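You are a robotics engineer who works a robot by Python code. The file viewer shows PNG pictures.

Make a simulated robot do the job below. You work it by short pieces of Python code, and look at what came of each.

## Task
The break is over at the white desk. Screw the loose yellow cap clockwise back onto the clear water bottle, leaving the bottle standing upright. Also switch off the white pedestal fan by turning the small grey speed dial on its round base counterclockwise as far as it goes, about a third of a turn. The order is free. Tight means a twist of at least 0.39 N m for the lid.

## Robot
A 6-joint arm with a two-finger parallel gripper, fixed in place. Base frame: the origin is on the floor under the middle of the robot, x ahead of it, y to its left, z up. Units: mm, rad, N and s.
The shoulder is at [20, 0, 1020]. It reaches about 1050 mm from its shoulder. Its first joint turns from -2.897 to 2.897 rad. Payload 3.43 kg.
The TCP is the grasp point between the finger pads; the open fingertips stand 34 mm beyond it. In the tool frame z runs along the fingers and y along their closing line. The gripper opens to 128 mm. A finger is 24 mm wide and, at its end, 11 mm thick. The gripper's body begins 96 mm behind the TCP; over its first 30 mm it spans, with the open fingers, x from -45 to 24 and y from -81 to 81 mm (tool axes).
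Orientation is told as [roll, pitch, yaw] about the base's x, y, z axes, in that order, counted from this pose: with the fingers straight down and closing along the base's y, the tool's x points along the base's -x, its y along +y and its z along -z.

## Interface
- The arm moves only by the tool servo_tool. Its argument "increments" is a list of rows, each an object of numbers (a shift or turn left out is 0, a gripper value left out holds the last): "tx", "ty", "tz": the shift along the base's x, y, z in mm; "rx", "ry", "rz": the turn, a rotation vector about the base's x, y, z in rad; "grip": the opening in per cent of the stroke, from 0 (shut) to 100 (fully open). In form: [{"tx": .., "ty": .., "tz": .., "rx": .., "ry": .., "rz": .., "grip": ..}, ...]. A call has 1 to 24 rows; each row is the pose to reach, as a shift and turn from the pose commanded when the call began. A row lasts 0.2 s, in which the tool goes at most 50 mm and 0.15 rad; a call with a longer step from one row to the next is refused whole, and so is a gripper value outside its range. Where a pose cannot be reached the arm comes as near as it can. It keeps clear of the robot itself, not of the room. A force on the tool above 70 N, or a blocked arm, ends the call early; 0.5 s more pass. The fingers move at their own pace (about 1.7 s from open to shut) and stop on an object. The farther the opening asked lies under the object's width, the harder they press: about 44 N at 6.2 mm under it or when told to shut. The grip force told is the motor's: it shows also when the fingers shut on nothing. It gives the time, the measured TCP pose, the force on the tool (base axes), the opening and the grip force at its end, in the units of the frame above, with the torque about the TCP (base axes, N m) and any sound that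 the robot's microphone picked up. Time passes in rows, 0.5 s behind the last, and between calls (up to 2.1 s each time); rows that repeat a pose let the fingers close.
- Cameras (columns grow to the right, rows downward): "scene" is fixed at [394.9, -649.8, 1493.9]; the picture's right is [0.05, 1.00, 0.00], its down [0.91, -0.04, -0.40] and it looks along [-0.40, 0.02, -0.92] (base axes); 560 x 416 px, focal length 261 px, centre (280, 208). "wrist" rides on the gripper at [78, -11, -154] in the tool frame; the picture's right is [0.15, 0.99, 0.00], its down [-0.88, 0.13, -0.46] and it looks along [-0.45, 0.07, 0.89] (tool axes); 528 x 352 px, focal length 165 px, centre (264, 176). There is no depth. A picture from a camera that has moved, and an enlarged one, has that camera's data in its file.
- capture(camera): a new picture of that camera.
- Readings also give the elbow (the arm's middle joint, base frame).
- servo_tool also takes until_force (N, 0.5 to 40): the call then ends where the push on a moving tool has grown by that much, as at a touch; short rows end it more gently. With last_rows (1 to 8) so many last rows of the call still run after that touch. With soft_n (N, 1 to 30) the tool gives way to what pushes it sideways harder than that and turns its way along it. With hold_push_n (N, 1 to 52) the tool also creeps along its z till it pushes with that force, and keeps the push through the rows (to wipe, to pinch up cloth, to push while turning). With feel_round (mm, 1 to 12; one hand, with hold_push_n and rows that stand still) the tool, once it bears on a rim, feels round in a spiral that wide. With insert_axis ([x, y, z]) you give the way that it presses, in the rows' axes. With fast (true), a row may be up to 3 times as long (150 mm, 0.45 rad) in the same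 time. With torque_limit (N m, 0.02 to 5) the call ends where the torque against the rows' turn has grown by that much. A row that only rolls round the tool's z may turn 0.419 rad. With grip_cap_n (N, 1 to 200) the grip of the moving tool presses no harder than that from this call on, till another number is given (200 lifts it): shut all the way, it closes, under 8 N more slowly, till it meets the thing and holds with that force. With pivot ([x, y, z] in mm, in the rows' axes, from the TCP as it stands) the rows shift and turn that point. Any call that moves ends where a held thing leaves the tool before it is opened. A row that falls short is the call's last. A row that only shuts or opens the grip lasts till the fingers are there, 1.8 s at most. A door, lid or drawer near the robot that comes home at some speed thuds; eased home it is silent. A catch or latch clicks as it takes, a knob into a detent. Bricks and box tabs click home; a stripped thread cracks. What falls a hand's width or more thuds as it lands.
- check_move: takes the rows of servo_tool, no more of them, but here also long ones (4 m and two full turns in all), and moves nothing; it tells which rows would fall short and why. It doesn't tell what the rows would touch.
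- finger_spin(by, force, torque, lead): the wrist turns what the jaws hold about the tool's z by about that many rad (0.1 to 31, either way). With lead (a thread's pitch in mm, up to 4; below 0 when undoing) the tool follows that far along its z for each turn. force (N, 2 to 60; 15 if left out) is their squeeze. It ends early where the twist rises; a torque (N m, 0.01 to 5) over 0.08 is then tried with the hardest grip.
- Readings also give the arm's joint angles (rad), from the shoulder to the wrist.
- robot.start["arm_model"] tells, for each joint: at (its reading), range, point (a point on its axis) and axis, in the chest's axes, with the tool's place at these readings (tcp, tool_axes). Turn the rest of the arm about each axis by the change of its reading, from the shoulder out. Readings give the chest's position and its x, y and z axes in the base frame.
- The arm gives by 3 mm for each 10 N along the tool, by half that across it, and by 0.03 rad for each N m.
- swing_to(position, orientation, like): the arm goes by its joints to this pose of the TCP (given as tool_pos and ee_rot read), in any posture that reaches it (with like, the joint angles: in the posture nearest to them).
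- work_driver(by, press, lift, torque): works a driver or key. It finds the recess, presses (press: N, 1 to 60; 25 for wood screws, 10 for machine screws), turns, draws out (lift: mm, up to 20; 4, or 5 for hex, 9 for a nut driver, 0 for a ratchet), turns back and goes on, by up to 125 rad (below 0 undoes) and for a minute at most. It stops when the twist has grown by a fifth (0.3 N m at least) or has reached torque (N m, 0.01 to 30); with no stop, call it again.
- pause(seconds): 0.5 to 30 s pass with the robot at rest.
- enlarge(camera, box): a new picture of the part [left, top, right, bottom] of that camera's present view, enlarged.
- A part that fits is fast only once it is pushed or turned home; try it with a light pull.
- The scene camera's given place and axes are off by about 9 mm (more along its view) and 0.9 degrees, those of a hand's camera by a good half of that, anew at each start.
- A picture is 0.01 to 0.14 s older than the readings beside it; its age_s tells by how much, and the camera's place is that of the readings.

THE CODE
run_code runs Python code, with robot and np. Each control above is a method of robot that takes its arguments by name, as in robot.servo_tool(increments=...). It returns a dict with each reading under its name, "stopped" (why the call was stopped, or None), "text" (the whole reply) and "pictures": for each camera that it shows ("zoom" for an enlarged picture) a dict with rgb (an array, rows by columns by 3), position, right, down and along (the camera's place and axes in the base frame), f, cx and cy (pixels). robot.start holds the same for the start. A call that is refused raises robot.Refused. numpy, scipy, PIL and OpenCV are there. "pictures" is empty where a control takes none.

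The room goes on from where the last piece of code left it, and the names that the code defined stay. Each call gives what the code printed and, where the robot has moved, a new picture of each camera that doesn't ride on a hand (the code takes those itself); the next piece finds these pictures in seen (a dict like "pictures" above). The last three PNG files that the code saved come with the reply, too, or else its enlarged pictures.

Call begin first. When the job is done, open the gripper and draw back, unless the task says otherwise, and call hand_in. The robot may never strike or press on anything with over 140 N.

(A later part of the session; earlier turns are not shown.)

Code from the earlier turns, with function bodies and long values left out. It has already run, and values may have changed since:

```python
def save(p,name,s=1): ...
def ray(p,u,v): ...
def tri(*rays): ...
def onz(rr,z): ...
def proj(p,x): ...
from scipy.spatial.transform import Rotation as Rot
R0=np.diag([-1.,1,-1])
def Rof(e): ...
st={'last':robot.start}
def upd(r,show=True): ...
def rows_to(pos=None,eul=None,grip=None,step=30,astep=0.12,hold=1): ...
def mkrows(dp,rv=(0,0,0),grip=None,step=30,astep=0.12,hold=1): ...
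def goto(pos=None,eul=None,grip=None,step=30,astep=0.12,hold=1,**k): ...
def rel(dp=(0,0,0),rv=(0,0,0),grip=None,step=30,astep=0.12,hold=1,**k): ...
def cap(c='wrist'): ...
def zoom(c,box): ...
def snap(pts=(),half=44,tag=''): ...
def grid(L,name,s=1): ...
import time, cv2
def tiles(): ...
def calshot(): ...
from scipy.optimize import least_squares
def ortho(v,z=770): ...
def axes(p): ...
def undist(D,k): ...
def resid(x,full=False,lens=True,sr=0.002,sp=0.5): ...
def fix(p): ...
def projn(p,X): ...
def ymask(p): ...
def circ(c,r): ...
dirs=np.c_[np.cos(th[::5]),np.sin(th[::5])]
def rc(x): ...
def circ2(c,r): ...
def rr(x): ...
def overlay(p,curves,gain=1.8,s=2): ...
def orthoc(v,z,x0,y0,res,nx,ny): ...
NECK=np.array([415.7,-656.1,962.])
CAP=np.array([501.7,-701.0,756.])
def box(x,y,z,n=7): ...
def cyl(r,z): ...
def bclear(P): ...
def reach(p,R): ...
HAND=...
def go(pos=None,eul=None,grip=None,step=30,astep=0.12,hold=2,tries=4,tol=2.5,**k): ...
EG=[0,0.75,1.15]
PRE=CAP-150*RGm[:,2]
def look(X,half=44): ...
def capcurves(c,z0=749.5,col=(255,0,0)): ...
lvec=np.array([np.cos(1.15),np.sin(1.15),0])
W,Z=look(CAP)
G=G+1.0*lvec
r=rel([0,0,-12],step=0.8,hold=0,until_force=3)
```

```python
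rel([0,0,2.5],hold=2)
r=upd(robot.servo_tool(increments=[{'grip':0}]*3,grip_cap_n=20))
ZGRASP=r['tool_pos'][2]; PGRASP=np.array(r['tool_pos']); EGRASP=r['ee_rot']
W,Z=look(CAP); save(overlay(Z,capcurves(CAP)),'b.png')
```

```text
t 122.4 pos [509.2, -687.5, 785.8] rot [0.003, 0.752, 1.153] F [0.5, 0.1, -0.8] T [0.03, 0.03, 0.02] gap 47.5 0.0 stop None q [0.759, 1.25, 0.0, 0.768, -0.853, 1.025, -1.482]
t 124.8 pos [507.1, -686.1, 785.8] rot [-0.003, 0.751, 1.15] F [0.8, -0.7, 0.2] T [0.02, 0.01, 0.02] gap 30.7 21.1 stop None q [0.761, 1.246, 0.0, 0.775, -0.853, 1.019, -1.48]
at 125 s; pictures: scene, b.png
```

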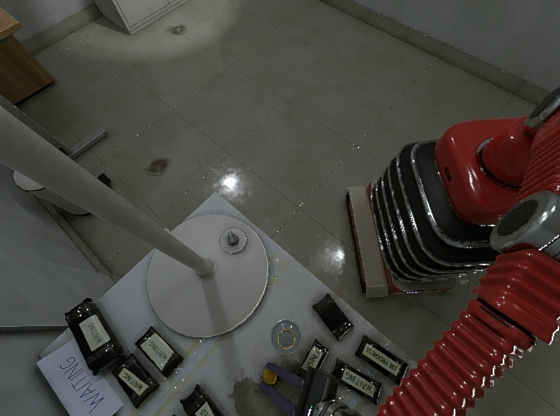

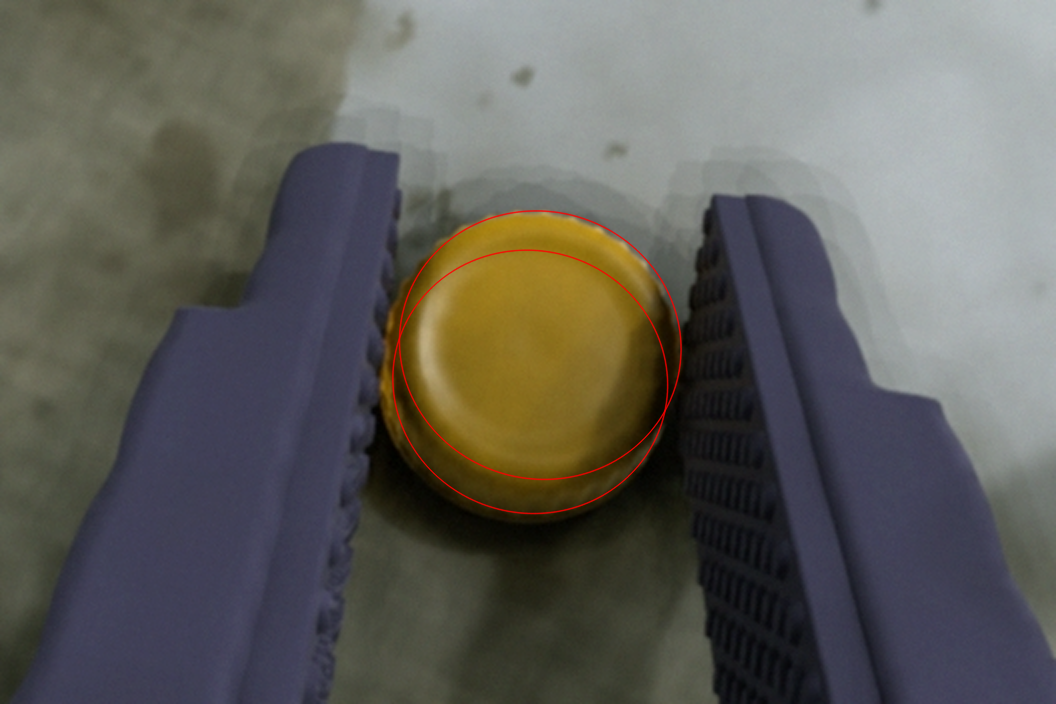

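```python
EP=[0,0.75,1.45]; lp=np.array([np.cos(1.45),np.sin(1.45),0])
SPOT=np.array([305.,-635,756]); GP=np.array([SPOT[0],SPOT[1],785.8])+15*lp
path=[(PGRASP+[0,0,25]+10*lvec,EG),([540,-600,880],EG),([480,-500,900],EG),([330,-510,900],EP),(GP+[0,0,30],EP)]
def pathclear(path):
    p0=np.array(st['last']['tool_pos']); e0=np.array(st['last']['ee_rot']); out=[]
    for p,e in path:
        p=np.array(p,float); e=np.array(e,float)
        out.append(round(min(bclear(HAND@Rof(e0+(e-e0)*a).T+p0+(p-p0)*a) for a in np.linspace(0,1,12)))); p0,e0=p,e
    return out
pc=pathclear(path); print(pc)
if min(pc)>=15:
    for p,e in path:
        r=go(np.array(p,float),e,step=20,hold=1,tol=5)
        if r['stopped']: break
W,Z=look(SPOT+[0,0,30],66); save(Z,'b.png',2)
```

```text
[20, 19, 49, 73, 35]
t 128.3 pos [512.6, -676.6, 809.0] rot [-0.001, 0.751, 1.152] F [-0.2, 0.6, -1.0] T [-0.03, -0.01, 0.01] gap 30.7 21.3 stop None q [0.749, 1.197, 0.0, 0.812, -0.848, 1.037, -1.484]
t 130.0 pos [539.2, -600.2, 881.3] rot [0.002, 0.745, 1.145] F [0.3, -0.4, -0.5] T [-0.03, 0.03, -0.01] gap 30.7 21.8 stop None q [0.648, 1.004, 0.0, 1.004, -0.831, 1.11, -1.414]
t 132.0 pos [480.2, -500.7, 902.0] rot [0.003, 0.754, 1.153] F [0.4, 0.5, 0.3] T [0.0, 0.02, -0.01] gap 30.7 21.4 stop None q [0.576, 0.703, 0.0, 1.518, -0.918, 1.019, -1.18]
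t 134.1 pos [331.5, -510.0, 898.0] rot [-0.008, 0.748, 1.447] F [0.1, -0.1, 0.7] T [0.02, -0.01, 0.03] gap 30.7 21.4 stop None q [0.801, 0.398, 0.0, 2.068, -1.346, 0.571, -1.101]
t 136.2 pos [305.0, -620.9, 816.0] rot [0.008, 0.751, 1.454] F [0.4, 0.2, 0.0] T [-0.04, 0.02, 0.0] gap 30.7 21.9 stop None q [0.972, 0.675, 0.0, 1.847, -1.546, 0.471, -1.028]
at 137 s; pictures: scene, b.png
```

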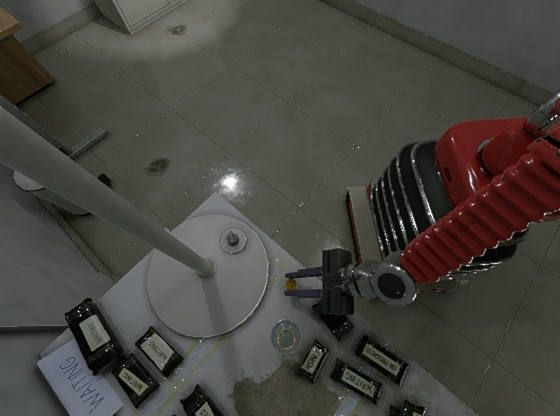

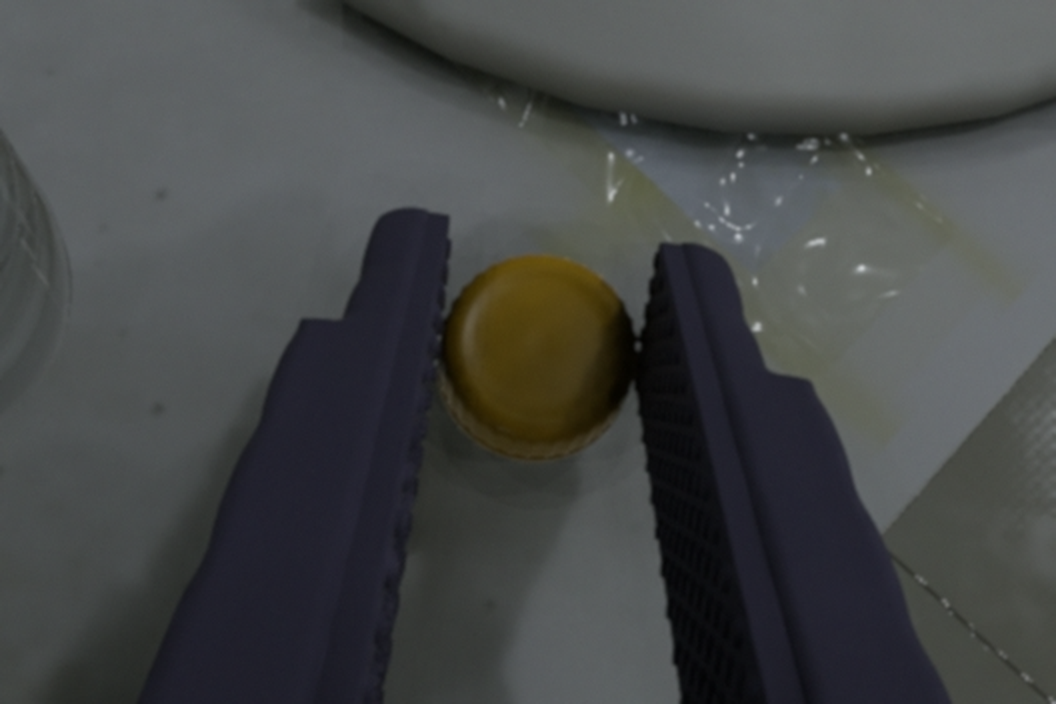

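```python
go(GP+[0,0,6],EP,step=8,hold=2,until_force=4)
r=rel([0,0,-11],step=0.8,hold=0,until_force=2.5)
if r['stopped']:
    upd(robot.servo_tool(increments=[{'grip':37}]*3))
    rel([0,0,25]+10*lp,step=8)
    W,Z=look(SPOT); save(overlay(Z,capcurves(SPOT)),'b.png')
```

```text
t 140.3 pos [308.0, -619.1, 791.8] rot [0.0, 0.747, 1.446] F [0.6, -0.4, -0.3] T [0.01, 0.01, -0.01] gap 30.7 21.2 stop None q [0.97, 0.723, 0.0, 1.845, -1.634, 0.468, -0.925]
t 143.2 pos [307.2, -620.3, 784.2] rot [0.001, 0.749, 1.448] F [-0.2, -0.8, 1.9] T [-0.04, 0.04, -0.03] gap 30.7 21.5 stop stopped in row 11: the force on the tool changed by as much as was asked; the commanded pose now lies on the row's line, as far along as the tool got q [0.97, 0.735, 0.0, 1.843, -1.656, 0.469, -0.899]
t 144.5 pos [306.2, -618.1, 784.4] rot [0.001, 0.749, 1.448] F [-0.2, 0.3, 0.4] T [-0.01, -0.01, -0.05] gap 47.4 0.0 stop None q [0.97, 0.737, 0.0, 1.841, -1.658, 0.469, -0.897]
t 145.7 pos [308.1, -610.7, 810.9] rot [-0.001, 0.749, 1.448] F [0.3, 0.3, -0.3] T [-0.03, 0.03, -0.03] gap 47.4 0.0 stop None q [0.96, 0.674, 0.0, 1.873, -1.588, 0.473, -0.965]
at 146 s; pictures: scene, b.png
```

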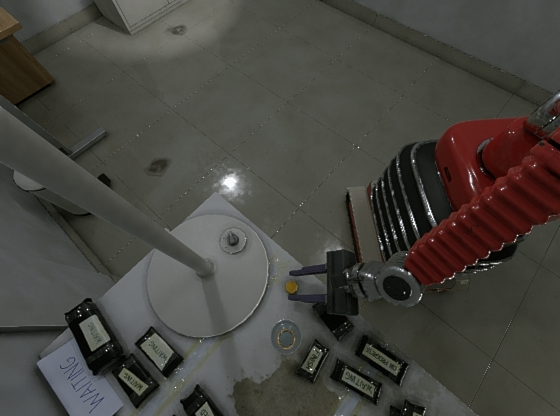

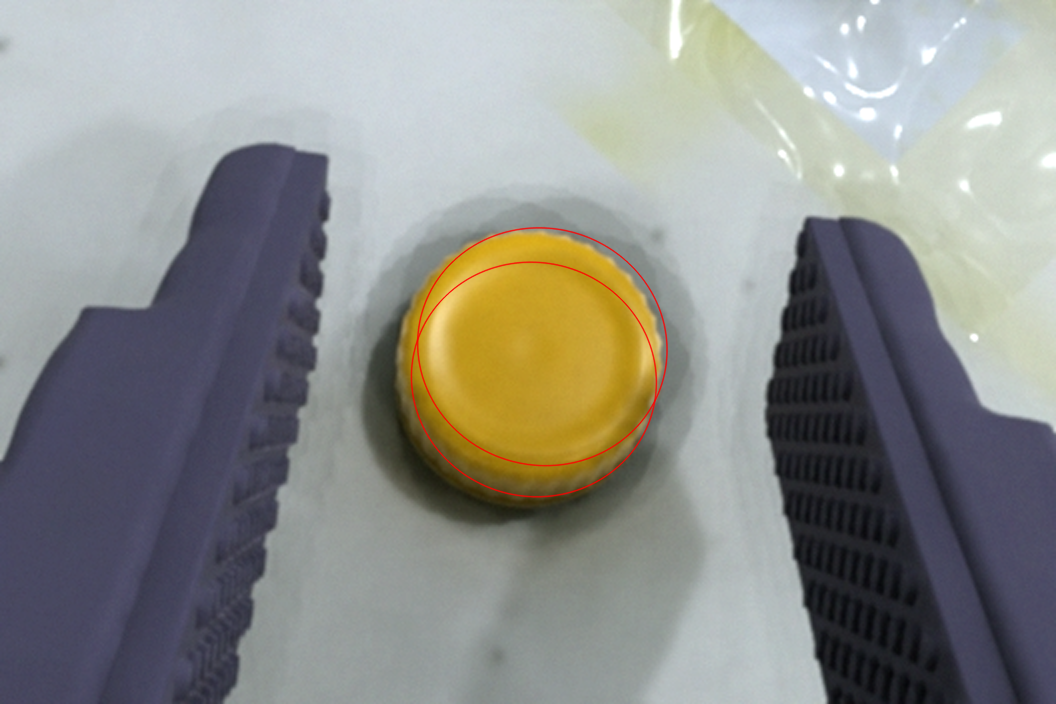

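```python
def fitcap(ps,x0,z0=749.5,r=15.5,h=12.7):
    ob=[]
    for p in ps:
        m=ymask(p); m=cv2.morphologyEx(m,cv2.MORPH_CLOSE,np.ones((3,3),np.uint8)); n,lab,stt,cen=cv2.connectedComponentsWithStats(m)
        k=1+np.argmax(stt[1:,4]); yy,xx=np.nonzero(lab==k); ob.append((p,((np.c_[xx,yy]+0.5)@dirs.T).max(0)+0.3))
    def f(x): return np.concatenate([(projn(p,np.r_[circ([x[0],x[1],z0],x[2]),circ([x[0],x[1],z0+h-1.5],x[2]),circ([x[0],x[1],z0+h],x[2]-1.5)])@dirs.T).max(0)-s_ for p,s_ in ob])
    s=least_squares(f,[x0[0],x0[1],r],loss='soft_l1'); return s.x.round(2),np.abs(s.fun).mean().round(2)
print(fitcap([Z],SPOT))
EV=[0,0,-0.2]
path=[([270,-570,870],[0,0.4,1.2]),([260,-570,870],[0,0,0.5]),([270,-590,850],EV),([306,-634.3,815],EV)]
pc=pathclear(path); print(pc)
if min(pc)>=15:
    for p,e in path:
        r=go(np.array(p,float),e,step=20,hold=2,tol=4)
        if r['stopped']: break
W,Z=look(SPOT); c,_=fitcap([Z],SPOT); print(c,_); save(overlay(Z,capcurves(c)),'b.png'); save(W,'a.png',2)
```

```text
(array([ 306.16, -634.63,   14.82]), np.float64(0.63))
[36, 74, 74, 40]
t 150.1 pos [269.9, -569.4, 868.8] rot [0.001, 0.403, 1.198] F [0.2, 0.9, 0.6] T [-0.01, -0.02, 0.0] gap 47.4 0.0 stop None q [1.031, 0.527, 0.0, 1.791, -0.543, 0.642, -1.82]
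t 152.1 pos [260.9, -570.4, 870.2] rot [-0.002, 0.003, 0.502] F [0.5, 0.0, -0.1] T [0.02, 0.02, 0.0] gap 47.4 0.1 stop None q [1.171, 0.627, 0.0, 1.555, -0.002, 0.96, -1.67]
t 154.0 pos [269.5, -589.1, 850.4] rot [-0.002, -0.002, -0.2] F [-0.1, 0.4, -0.5] T [0.03, 0.01, 0.0] gap 47.4 0.0 stop None q [1.169, 0.698, 0.0, 1.48, 0.002, 0.962, -0.97]
t 155.4 pos [306.3, -634.7, 813.6] rot [0.0, 0.0, -0.199] F [-0.4, 0.2, 0.8] T [0.01, 0.03, 0.02] gap 47.4 0.1 stop None q [1.147, 0.883, 0.0, 1.237, 0.0, 1.021, -0.948]
[ 305.72 -634.     15.25] 0.42
at 156 s; pictures: scene, b.png, a.png
```

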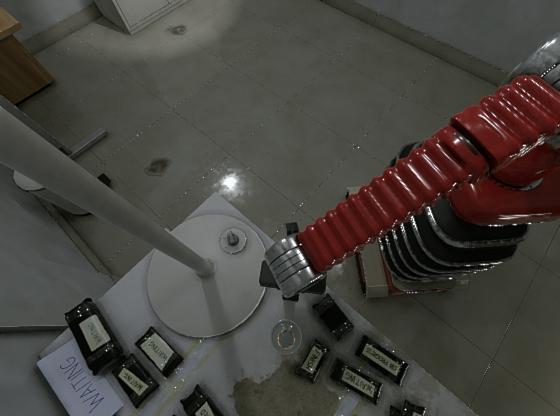

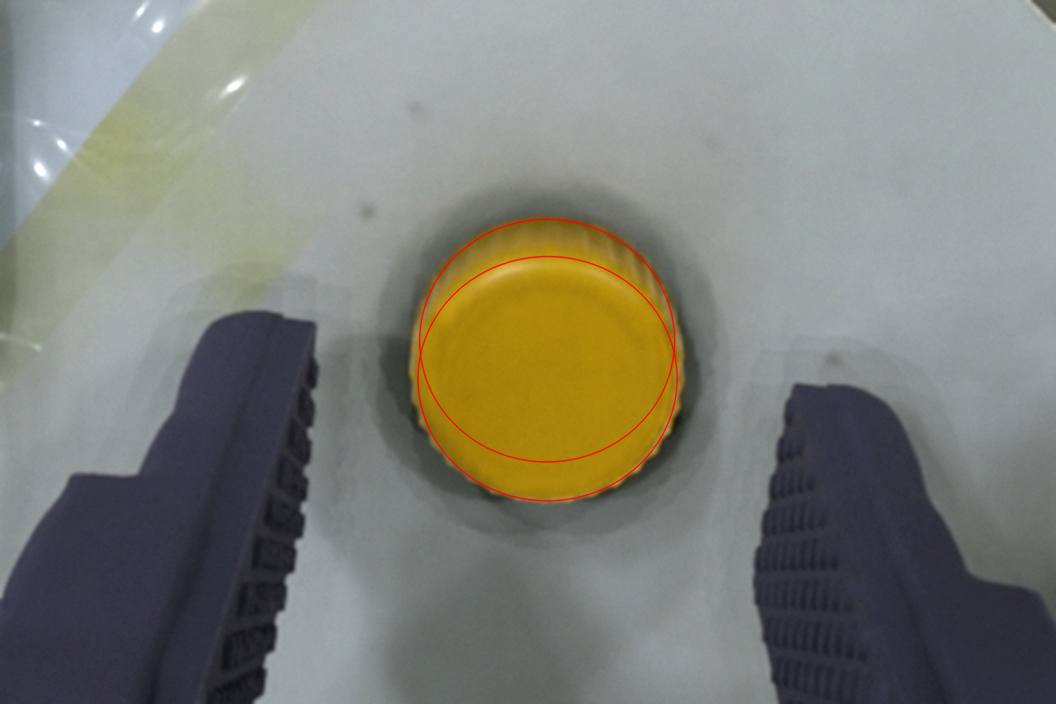

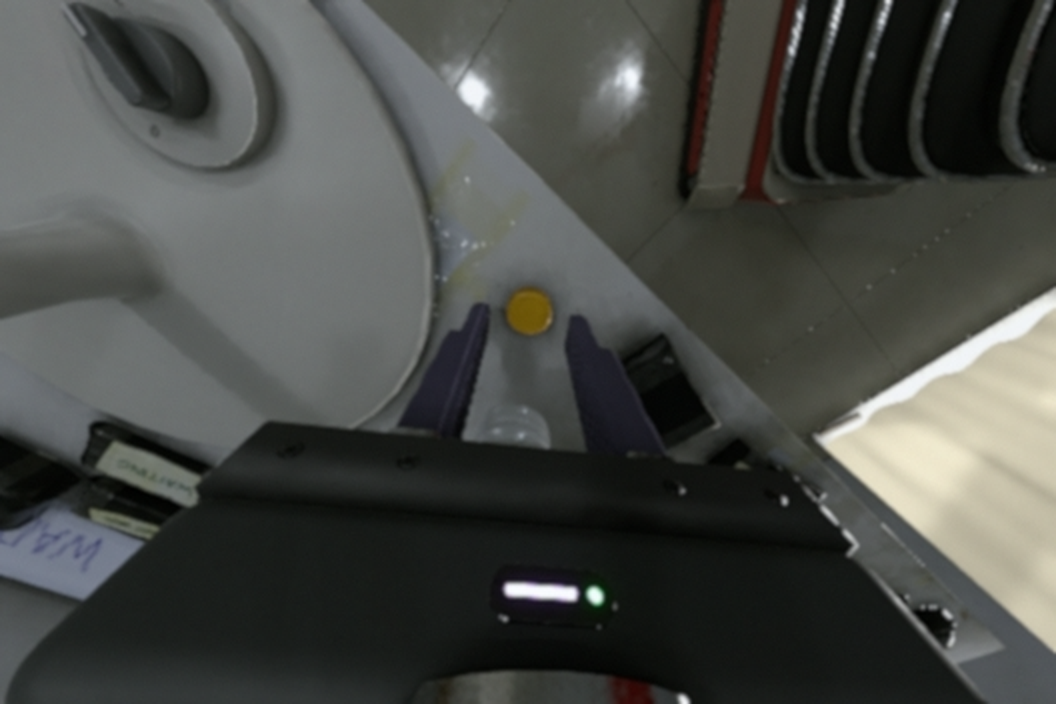

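```python
def mount():
    r=robot.pause(seconds=0.5); upd(r,False); W=cap(); R=Rof(r['ee_rot'])
    print(r['tool_pos'],r['ee_rot'],W['position'],(R.T@(W['position']-r['tool_pos'])).round(1),(R.T@W['along']).round(4),(R.T@W['right']).round(4))
for i in range(3): mount()
go(np.array([305.7,-634.0,790]),EV,step=8,hold=3,until_force=4)
for i in range(2): mount()
r=rel([0,0,-10],step=0.7,hold=0,until_force=3)
for i in range(2): mount()
W,Z=look(SPOT); c,_=fitcap([Z],SPOT); print(c,_); save(overlay(Z,capcurves(c)),'b.png')
```

```text
[306.3, -634.8, 813.7] [-0.002, -0.002, -0.199] [ 228.7 -630.5  967.1] [  76.6  -11.4 -153.5] [-0.451   0.0687  0.8899] [ 0.1475  0.9891 -0.0016]
[306.3, -634.8, 813.7] [-0.002, -0.002, -0.199] [ 228.7 -630.5  967.1] [  76.6  -11.4 -153.5] [-0.451   0.0687  0.8899] [ 0.1475  0.9891 -0.0016]
[306.3, -634.8, 813.7] [-0.002, -0.002, -0.199] [ 228.7 -630.5  967.1] [  76.6  -11.4 -153.5] [-0.451   0.0686  0.8899] [ 0.1475  0.9891 -0.0016]
t 162.3 pos [305.2, -633.9, 790.4] rot [-0.002, -0.002, -0.199] F [0.4, -0.3, 1.1] T [0.01, 0.03, -0.02] gap 47.4 0.1 stop None q [1.147, 0.908, 0.0, 1.253, 0.002, 0.979, -0.949]
[305.2, -633.9, 790.6] [-0.002, -0.002, -0.199] [ 227.3 -628.9  943.9] [  77.   -10.8 -153.4] [-0.4486  0.0671  0.8913] [ 0.147   0.9892 -0.0005]
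[305.2, -633.9, 790.6] [-0.002, -0.002, -0.199] [ 227.3 -628.9  943.9] [  77.   -10.8 -153.4] [-0.4486  0.0672  0.8913] [ 0.147   0.9892 -0.0005]
t 167.6 pos [304.7, -633.5, 783.1] rot [0.0, 0.0, -0.199] F [-0.4, 0.3, 1.0] T [0.06, 0.03, 0.01] gap 47.4 0.1 stop stopped in row 14: the force on the tool changed by as much as was asked; the commanded pose now lies on the row's line, as far along as the tool got q [1.148, 0.918, 0.0, 1.255, 0.0, 0.97, -0.951]
[304.7, -633.5, 783.1] [0.0, 0.0, -0.199] [ 226.9 -629.9  936.3] [  77.   -11.9 -153.2] [-0.4502  0.0664  0.8904] [0.1461 0.9892 0.0002]
[304.7, -633.5, 783.1] [0.0, 0.0, -0.199] [ 226.9 -629.9  936.3] [  77.   -11.9 -153.2] [-0.4502  0.0664  0.8904] [0.1462 0.9892 0.0002]
[ 304.82 -634.54   15.06] 0.53
at 170 s; pictures: scene, b.png
```

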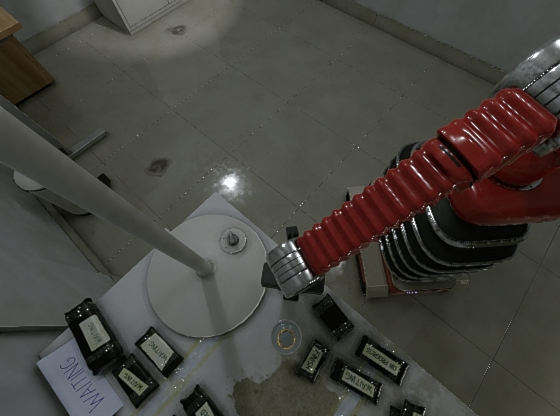

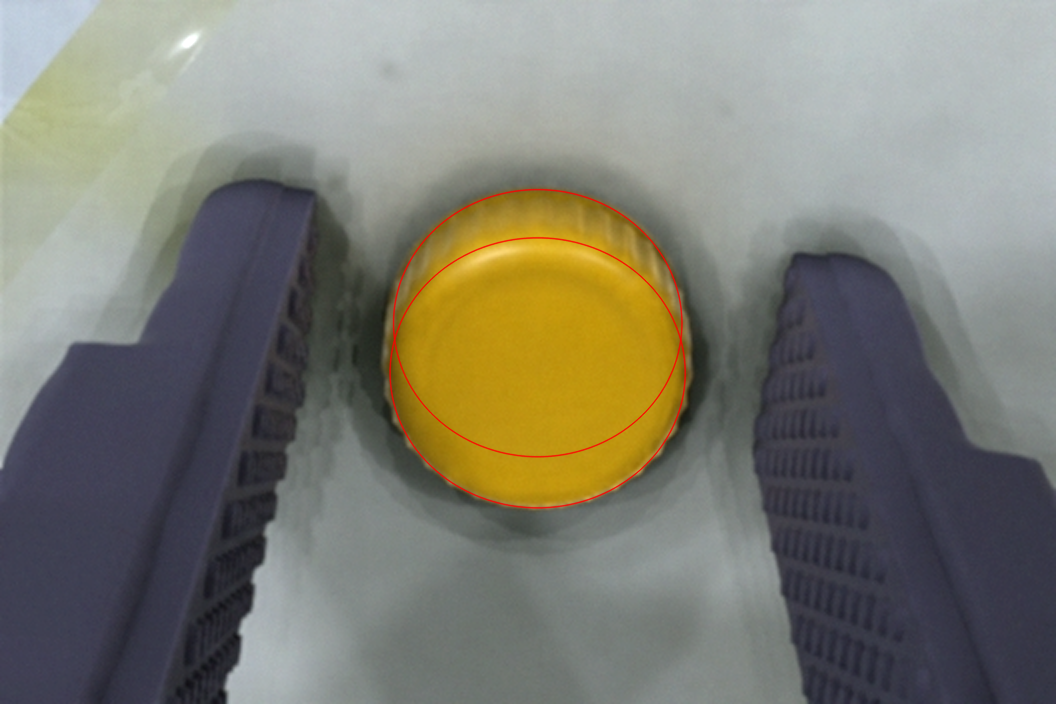

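```python
rel([0,0,2.8],hold=3)
r=upd(robot.servo_tool(increments=[{'grip':0}]*3,grip_cap_n=20))
r=upd(robot.servo_tool(increments=[{'grip':0}]*3,grip_cap_n=200))
W,Zg=look(SPOT); c,_=fitcap([Zg],SPOT); print(c,_)
MT=np.array([77.6,-11.4,-154.0]); 
def campose(p):  # tool pose from an uncorrected wrist picture
    A0=np.stack([[0.1468,0.9892,-0.0008],[-0.8806,0.1303,-0.4556],[-0.4505,0.0676,0.8902]],1)
    U,_,V=np.linalg.svd(axes(p)@A0.T); R=U@V
    return p['position']-R@MT,R
p,R=campose(cap()); print(p, Rot.from_matrix(R@R0).as_euler('xyz'))
CAPT=R.T@(np.array([c[0],c[1],749.3])-p); print('cap bottom in tool',CAPT)
rel([0,0,40],step=10)
W,Z=look(np.array(st['last']['tool_pos'])-[0,0,30]); grid([[Zg,Z]],'b.png',1.5)
```

```text
t 172.8 pos [306.1, -633.7, 787.1] rot [-0.002, -0.002, -0.199] F [0.0, 0.9, 0.6] T [-0.01, 0.0, 0.01] gap 47.4 0.1 stop None q [1.148, 0.913, 0.0, 1.255, 0.002, 0.97, -0.951]
t 175.2 pos [305.1, -632.4, 785.6] rot [-0.002, 0.0, -0.199] F [0.5, -0.3, 0.2] T [0.02, -0.02, 0.01] gap 30.5 21.3 stop None q [1.147, 0.911, 0.0, 1.257, 0.0, 0.97, -0.949]
t 176.0 pos [305.4, -632.4, 786.0] rot [-0.002, 0.0, -0.199] F [-0.4, 0.0, 0.0] T [-0.01, -0.02, -0.01] gap 30.2 42.5 stop None q [1.147, 0.911, 0.0, 1.257, 0.0, 0.972, -0.948]
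[ 306.73 -631.91   15.15] 2.3
[ 306.56682111 -632.21548811  787.0806008 ] [-0.00180579 -0.00129904 -0.19820557]
cap bottom in tool [-0.0507516   0.39986216 37.78003814]
t 178.1 pos [306.5, -632.6, 826.2] rot [-0.002, 0.0, -0.199] F [0.0, 0.5, -0.4] T [0.0, 0.01, 0.02] gap 30.2 42.5 stop None q [1.147, 0.86, 0.0, 1.246, 0.0, 1.033, -0.948]
at 179 s; pictures: scene, b.png
```

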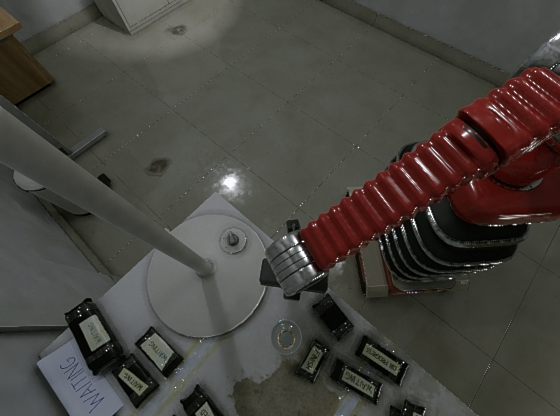

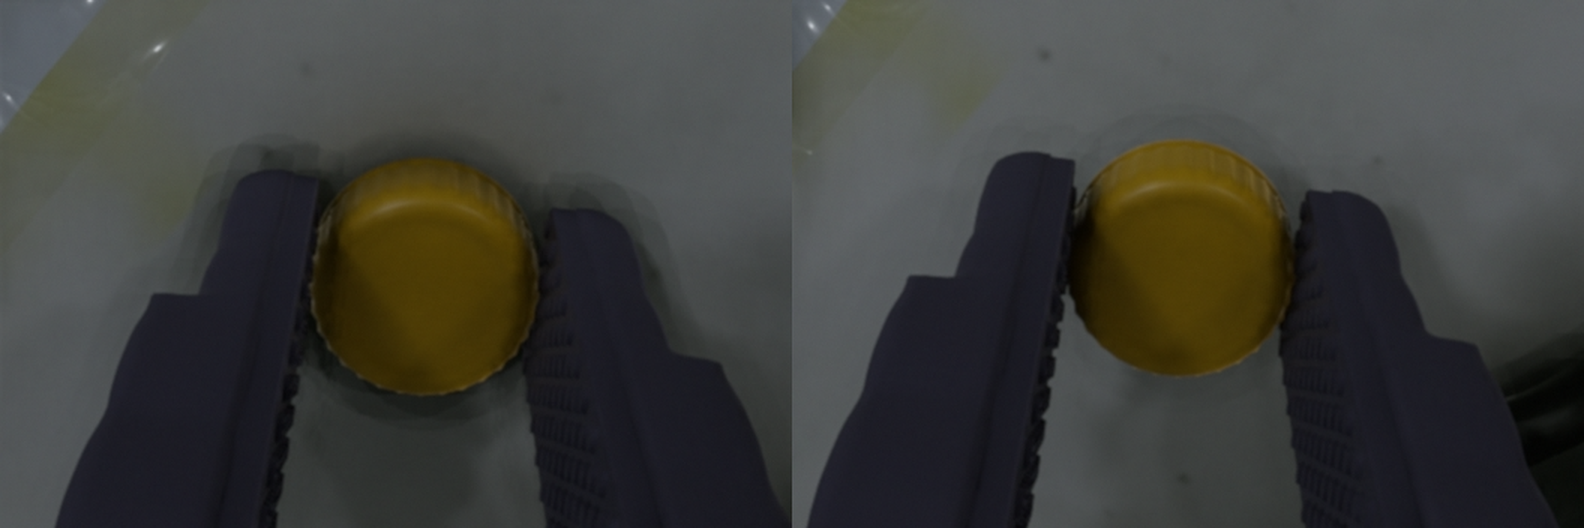

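```python
go(np.array([300.,-620,1020]),EV,step=25,tol=4)
go(np.array([385.,-605,1015]),[0,0,0.6],step=25,tol=4)
ES=[0,0,1.8]
go(np.array([388.,-610,1008]),ES,step=25,astep=0.14,hold=3)
print(robot.check_move(increments=rows_to([415.7,-656.1,1005],ES,step=5))['text'])
W,Z=look(NECK,66)
neckc=[(circ2([NECK[0],NECK[1],962],12.5),(0,255,0)),(circ2([NECK[0],NECK[1],951],15.7),(255,0,0))]
save(overlay(Z,neckc),'b.png')
```

```text
t 182.8 pos [299.6, -620.2, 1020.4] rot [0.006, 0.001, -0.198] F [0.9, 0.3, 0.9] T [0.0, 0.01, -0.01] gap 30.2 42.5 stop None q [1.148, 0.674, 0.0, 1.077, 0.003, 1.395, -0.951]
t 184.9 pos [383.5, -605.1, 1015.4] rot [-0.002, -0.002, 0.596] F [-0.2, 0.4, -0.4] T [0.0, 0.0, -0.03] gap 30.2 42.5 stop None q [1.03, 0.754, 0.0, 0.955, 0.002, 1.431, -1.627]
t 187.5 pos [389.8, -610.7, 1008.1] rot [0.004, -0.001, 1.797] F [-0.2, 0.2, 0.3] T [0.0, 0.01, 0.0] gap 30.2 42.1 stop None q [1.026, 0.787, 0.0, 0.915, -0.003, 1.443, -2.824]
every row is in reach
at 188 s; pictures: scene, b.png
```

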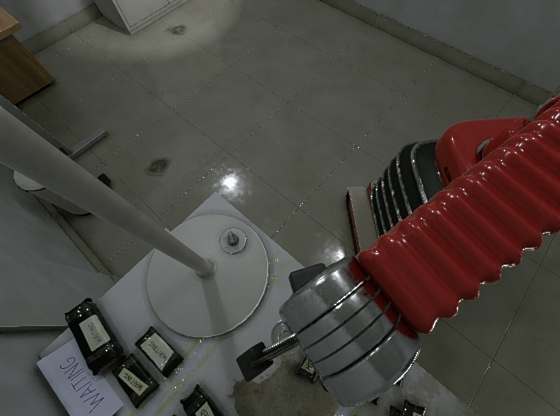

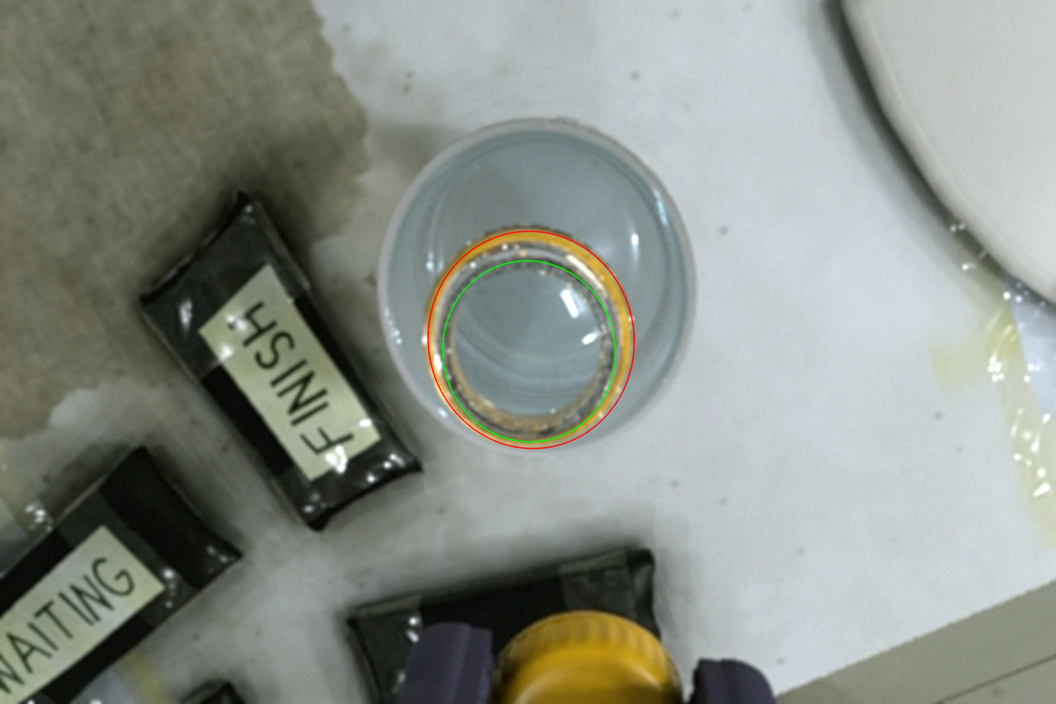

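```python
go(np.array([415.7,-656.1,1005.5]),ES,step=5,hold=3,until_force=2.5,tol=1.5,tries=2)
upd(robot.pause(seconds=0.5))
p,R=campose(cap()); print(p, Rot.from_matrix(R@R0).as_euler('xyz'), p+R@[0,0,37])
W,Z=look(NECK); 
cb=p+R@[0,0,37]
save(overlay(Z,neckc+[(circ2(cb,15.3),(0,0,255))]),'b.png')
```

```text
t 194.4 pos [415.7, -656.1, 1003.7] rot [-0.004, -0.002, 1.807] F [0.2, -0.5, 0.3] T [0.0, -0.01, 0.0] gap 30.2 43.2 stop None q [1.028, 1.101, 0.0, 0.34, 0.003, 1.702, -2.834]
t 195.1 pos [415.7, -656.3, 1003.8] rot [-0.004, 0.0, 1.807] F [0.7, -0.2, -0.3] T [0.0, -0.03, 0.01] gap 30.2 42.3 stop None q [1.028, 1.101, 0.0, 0.34, 0.003, 1.7, -2.834]
[ 416.34010198 -655.63926159 1003.57197591] [-0.00399071 -0.00149576  1.80646262] [ 416.47075443 -655.55097221  966.57231192]
at 196 s; pictures: scene, b.png
```

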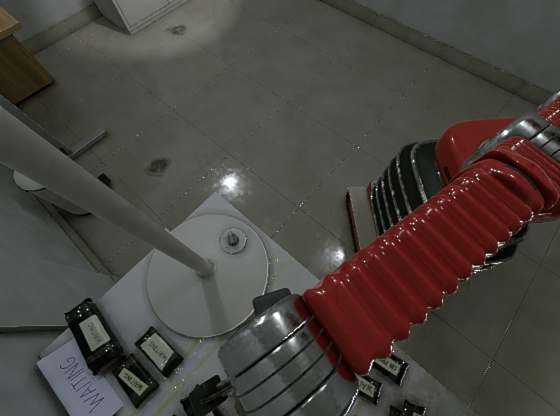

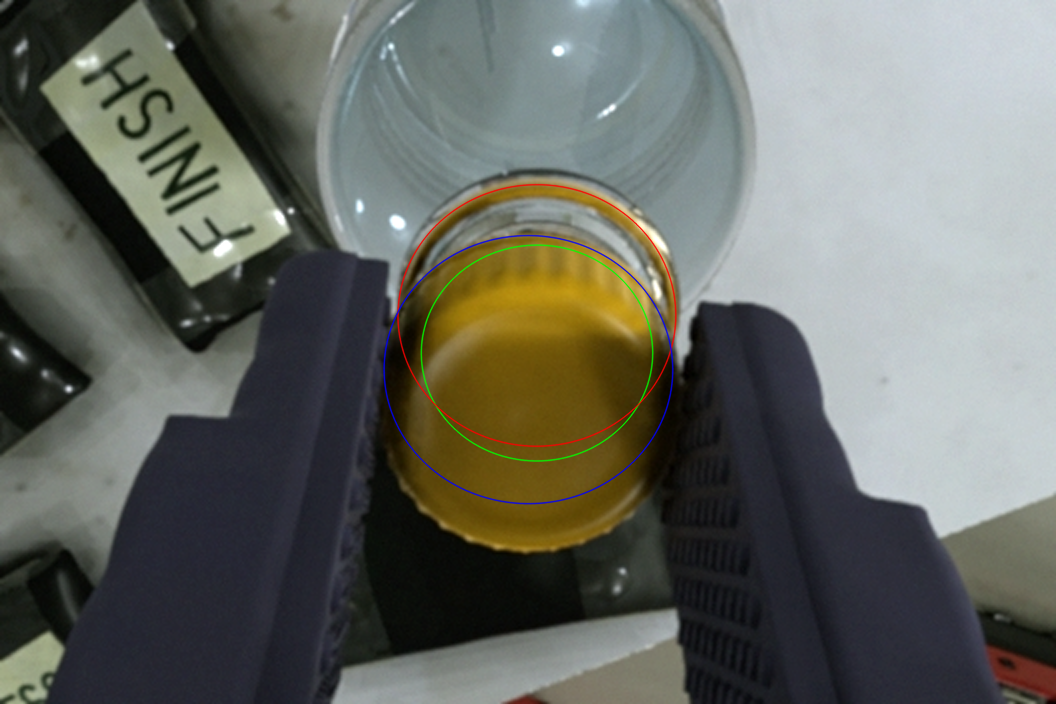

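```python
rel([-0.9,-0.6,0],rv=[0.002,0,0],hold=2)
r=rel([0,0,-14],step=0.7,hold=0,until_force=3)
upd(robot.pause(seconds=0.5))
def state(name='b.png',half=44):
    p,R=campose(cap()); cb=p+R@[0,0,37]; print('tcp',p.round(1), Rot.from_matrix(R@R0).as_euler('xyz').round(3),'capbottom',cb.round(1))
    W,Z=look(NECK,half); save(overlay(Z,neckc[1:]+[(circ2(cb,15.3),(0,0,255))]),name); return W,Z
W,Z=state()
```

```text
t 198.6 pos [415.7, -656.3, 1003.9] rot [-0.004, 0.0, 1.807] F [-0.3, 0.3, -0.3] T [-0.01, -0.01, 0.06] gap 30.2 43.0 stop None q [1.028, 1.101, 0.0, 0.34, 0.003, 1.7, -2.834]
t 202.7 pos [417.5, -656.4, 992.5] rot [-0.004, -0.002, 1.807] F [0.1, 0.1, 1.0] T [0.03, -0.03, -0.06] gap 30.2 42.5 stop stopped in row 17: the force on the tool changed by as much as was asked; the commanded pose now lies on the row's line, as far along as the tool got q [1.03, 1.075, 0.0, 0.417, 0.003, 1.649, -2.834]
t 203.4 pos [417.3, -656.4, 992.5] rot [-0.006, -0.002, 1.805] F [0.3, 0.9, 0.5] T [0.03, -0.02, -0.01] gap 30.1 42.7 stop None q [1.03, 1.075, 0.0, 0.417, 0.005, 1.649, -2.834]
tcp [ 415.6 -655.9  992.6] [-0.005 -0.003  1.805] capbottom [ 415.8 -655.8  955.6]
at 204 s; pictures: scene, b.png
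```

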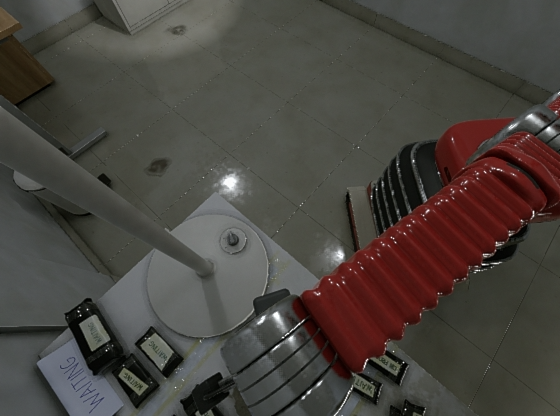

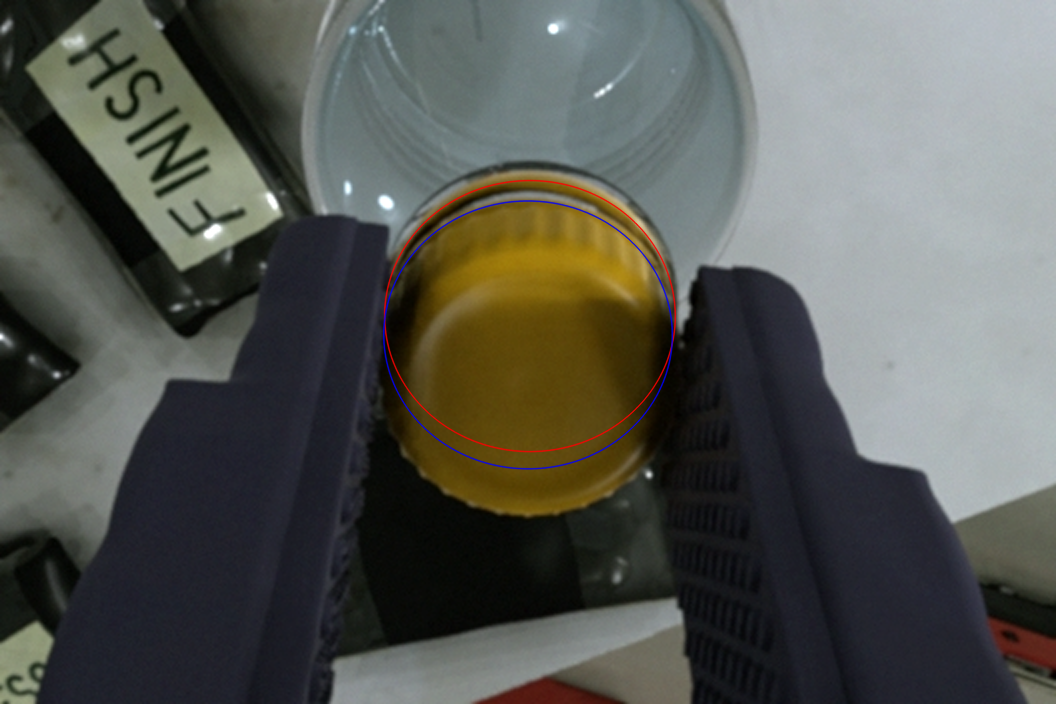

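```python
def turn(a,step=0.1,**k):
    n=int(np.ceil(abs(a)/step)); rows=[{'rz':a*(i+1)/n} for i in range(n)]
    r=robot.servo_tool(increments=rows,**k); upd(r); 
    print('   |',' / '.join(r['text'].split('\n')[9:]).replace('chest','')[-400:]); return r
r=turn(-1.5,hold_push_n=8,torque_limit=0.2)
W,Z=state(half=66)
```

```text
t 209.6 pos [415.9, -656.5, 992.1] rot [-0.005, 0.0, 0.308] F [-0.9, -0.9, 7.8] T [0.11, 0.06, 0.02] gap 30.1 42.2 stop None q [1.028, 1.059, 0.0, 0.449, 0.0, 1.628, -1.335]
   | joints allow a turn about the tool's z of: [4.189, -1.571] /  position: [0.8, -0.2, 1017.7] /  axes: [[1.0, 0.0, -0.0002], [0.0, 1.0, 0.0], [0.0002, 0.0, 1.0]]
tcp [ 416.7 -655.5  990.5] [-0.005 -0.002  0.309] capbottom [ 416.9 -655.6  953.5]
at 210 s; pictures: scene, b.png
```

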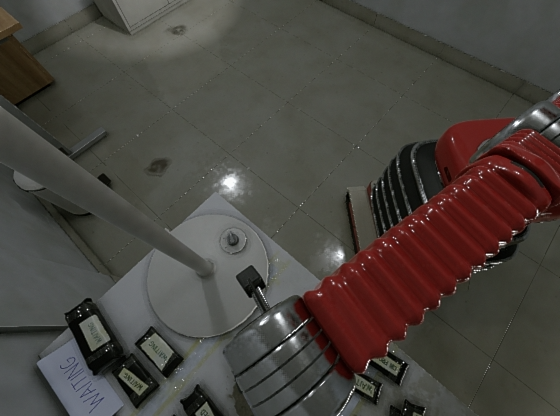

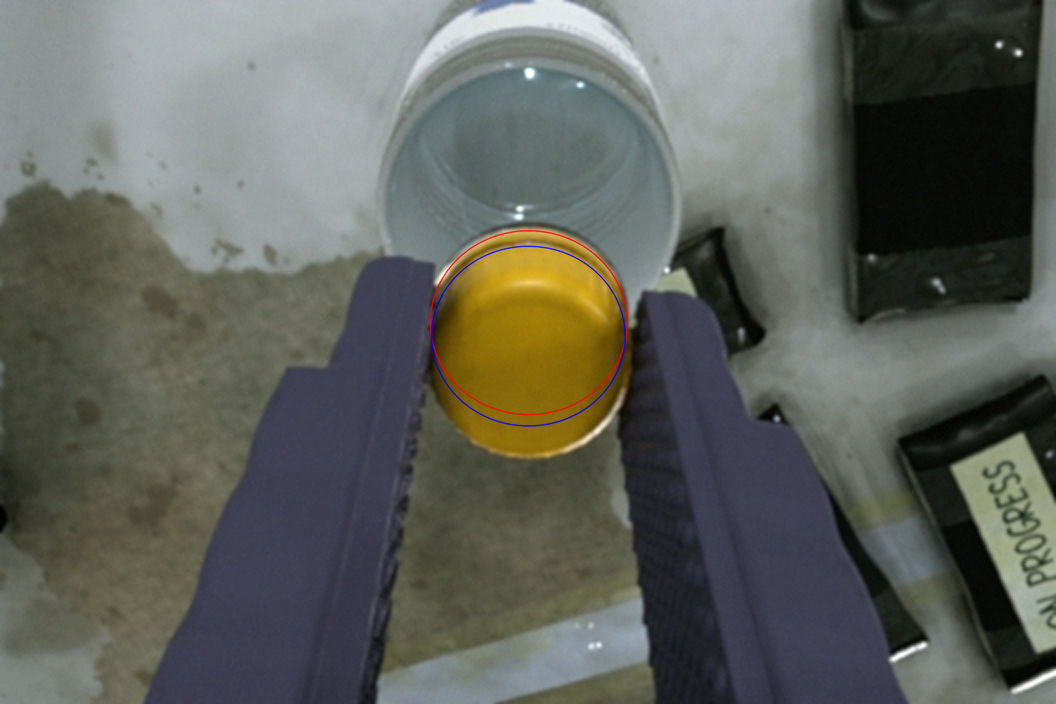

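```python
r=turn(-1.5,hold_push_n=15,torque_limit=0.2)
W,Z=state('a.png',half=66)
if not r['stopped']:
    r=turn(-1.2,hold_push_n=15,torque_limit=0.2)
    W,Z=state('b.png',half=66)
```

```text
t 215.8 pos [416.7, -656.2, 991.0] rot [0.009, -0.003, -1.195] F [-0.7, -0.3, 14.0] T [0.19, -0.17, 0.01] gap 30.1 42.7 stop None q [1.03, 1.063, 0.0, 0.445, 0.009, 1.628, 0.166]
   | joints allow a turn about the tool's z of: [2.793, -3.142] /  position: [0.6, -0.1, 1017.7] /  axes: [[1.0, 0.0, -0.0001], [0.0, 1.0, -0.0002], [0.0001, 0.0002, 1.0]]
tcp [ 416.9 -656.4  990.5] [ 0.007 -0.003 -1.196] capbottom [ 417.1 -656.4  953.5]
t 220.0 pos [416.7, -656.6, 991.2] rot [0.007, -0.002, -2.389] F [0.7, 1.1, 15.6] T [-0.11, -0.16, 0.04] gap 30.1 42.5 stop None q [1.028, 1.061, 0.0, 0.452, 0.0, 1.621, 1.36]
   | joints allow a turn about the tool's z of: [1.571, -4.363] /  position: [0.6, -0.1, 1017.7] /  axes: [[1.0, 0.0, -0.0001], [0.0, 1.0, -0.0002], [0.0001, 0.0002, 1.0]]
tcp [ 416.6 -657.5  990.4] [ 0.007 -0.004 -2.387] capbottom [ 416.7 -657.8  953.4]
at 221 s; pictures: scene, a.png, b.png
```

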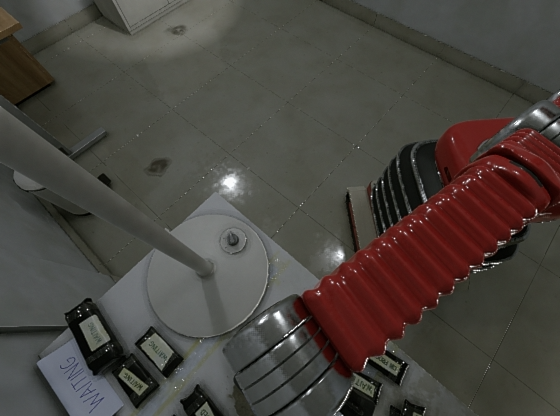

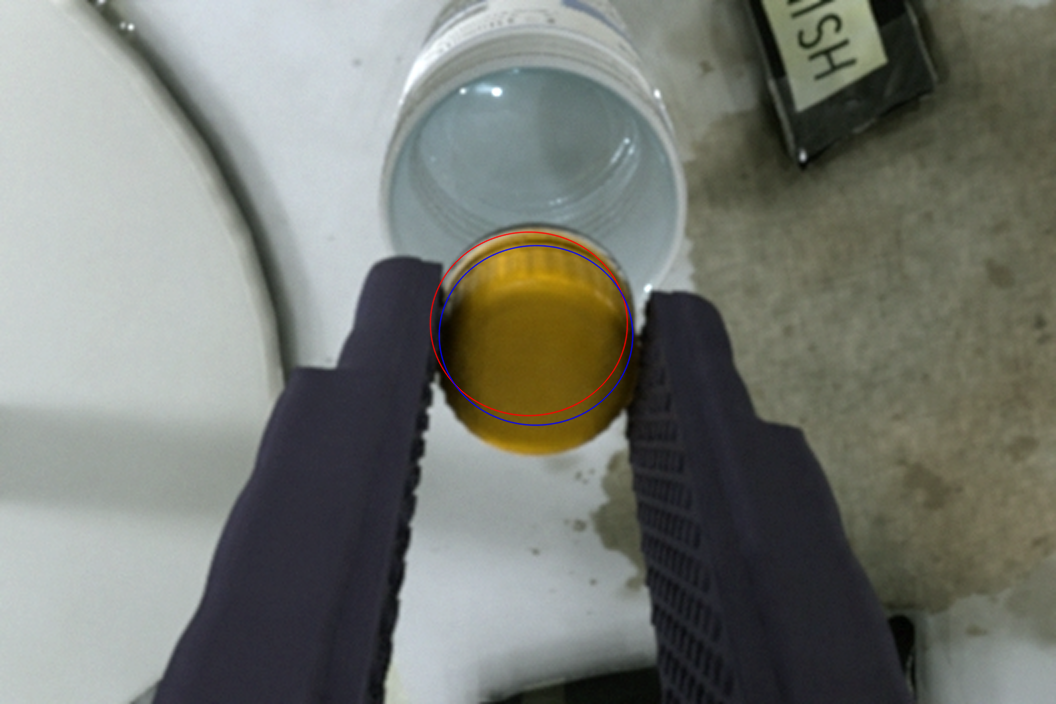

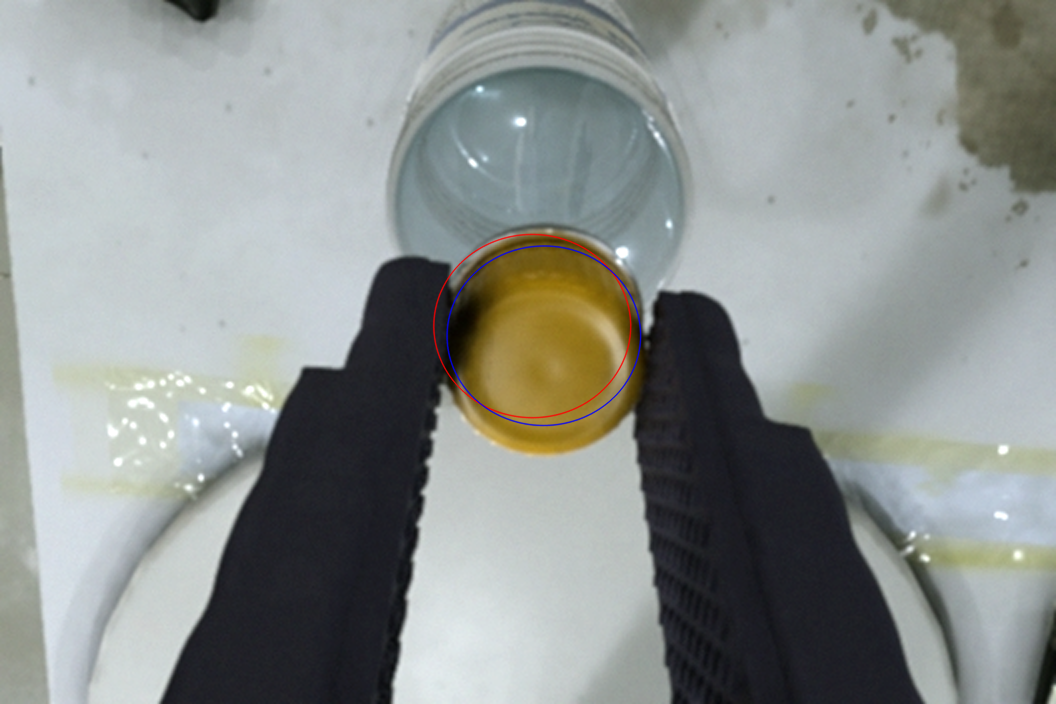

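```python
rel([-0.8,1.4,0],rv=[-0.003,0.002,0],hold=3)
upd(robot.pause(seconds=1))
r=turn(-1.4,step=0.07,hold_push_n=22,torque_limit=0.2)
upd(robot.pause(seconds=1))
W,Z=state('b.png',half=66)
```

```text
t 223.7 pos [414.9, -656.6, 990.7] rot [0.016, -0.006, -2.392] F [1.5, -2.8, 14.1] T [-0.09, -0.26, -0.03] gap 30.1 42.3 stop None q [1.028, 1.03, 0.0, 0.513, -0.003, 1.583, 1.365]
t 224.9 pos [414.8, -656.9, 990.8] rot [0.016, -0.008, -2.395] F [1.8, -1.3, 13.4] T [-0.26, -0.26, -0.05] gap 30.1 41.9 stop None q [1.028, 1.026, 0.0, 0.52, -0.003, 1.576, 1.367]
t 226.7 pos [415.5, -655.0, 989.6] rot [0.015, -0.007, -2.671] F [0.4, 0.5, 2.5] T [0.0, -0.02, 0.03] gap 30.1 42.3 stop stopped in row 5: the torque grew by the amount asked; the commanded pose is now the measured one q [1.026, 1.025, 0.0, 0.52, -0.009, 1.581, 1.646]
   | joints allow a turn about the tool's z of: [1.222, -4.538] /  position: [0.8, -0.2, 1017.7] /  axes: [[1.0, 0.0, -0.0003], [0.0, 1.0, 0.0], [0.0003, 0.0, 1.0]] / stopped in row 5: the torque grew by the amount asked; the commanded pose is now the measured one
t 227.8 pos [415.5, -655.0, 989.6] rot [0.015, -0.007, -2.67] F [-0.5, 0.5, 2.0] T [-0.01, 0.0, 0.02] gap 30.1 42.3 stop None q [1.026, 1.026, 0.0, 0.52, -0.009, 1.581, 1.646]
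tcp [ 416.3 -655.6  989.6] [ 0.015 -0.007 -2.671] capbottom [ 416.3 -656.3  952.6]
at 229 s; pictures: scene, b.png
```

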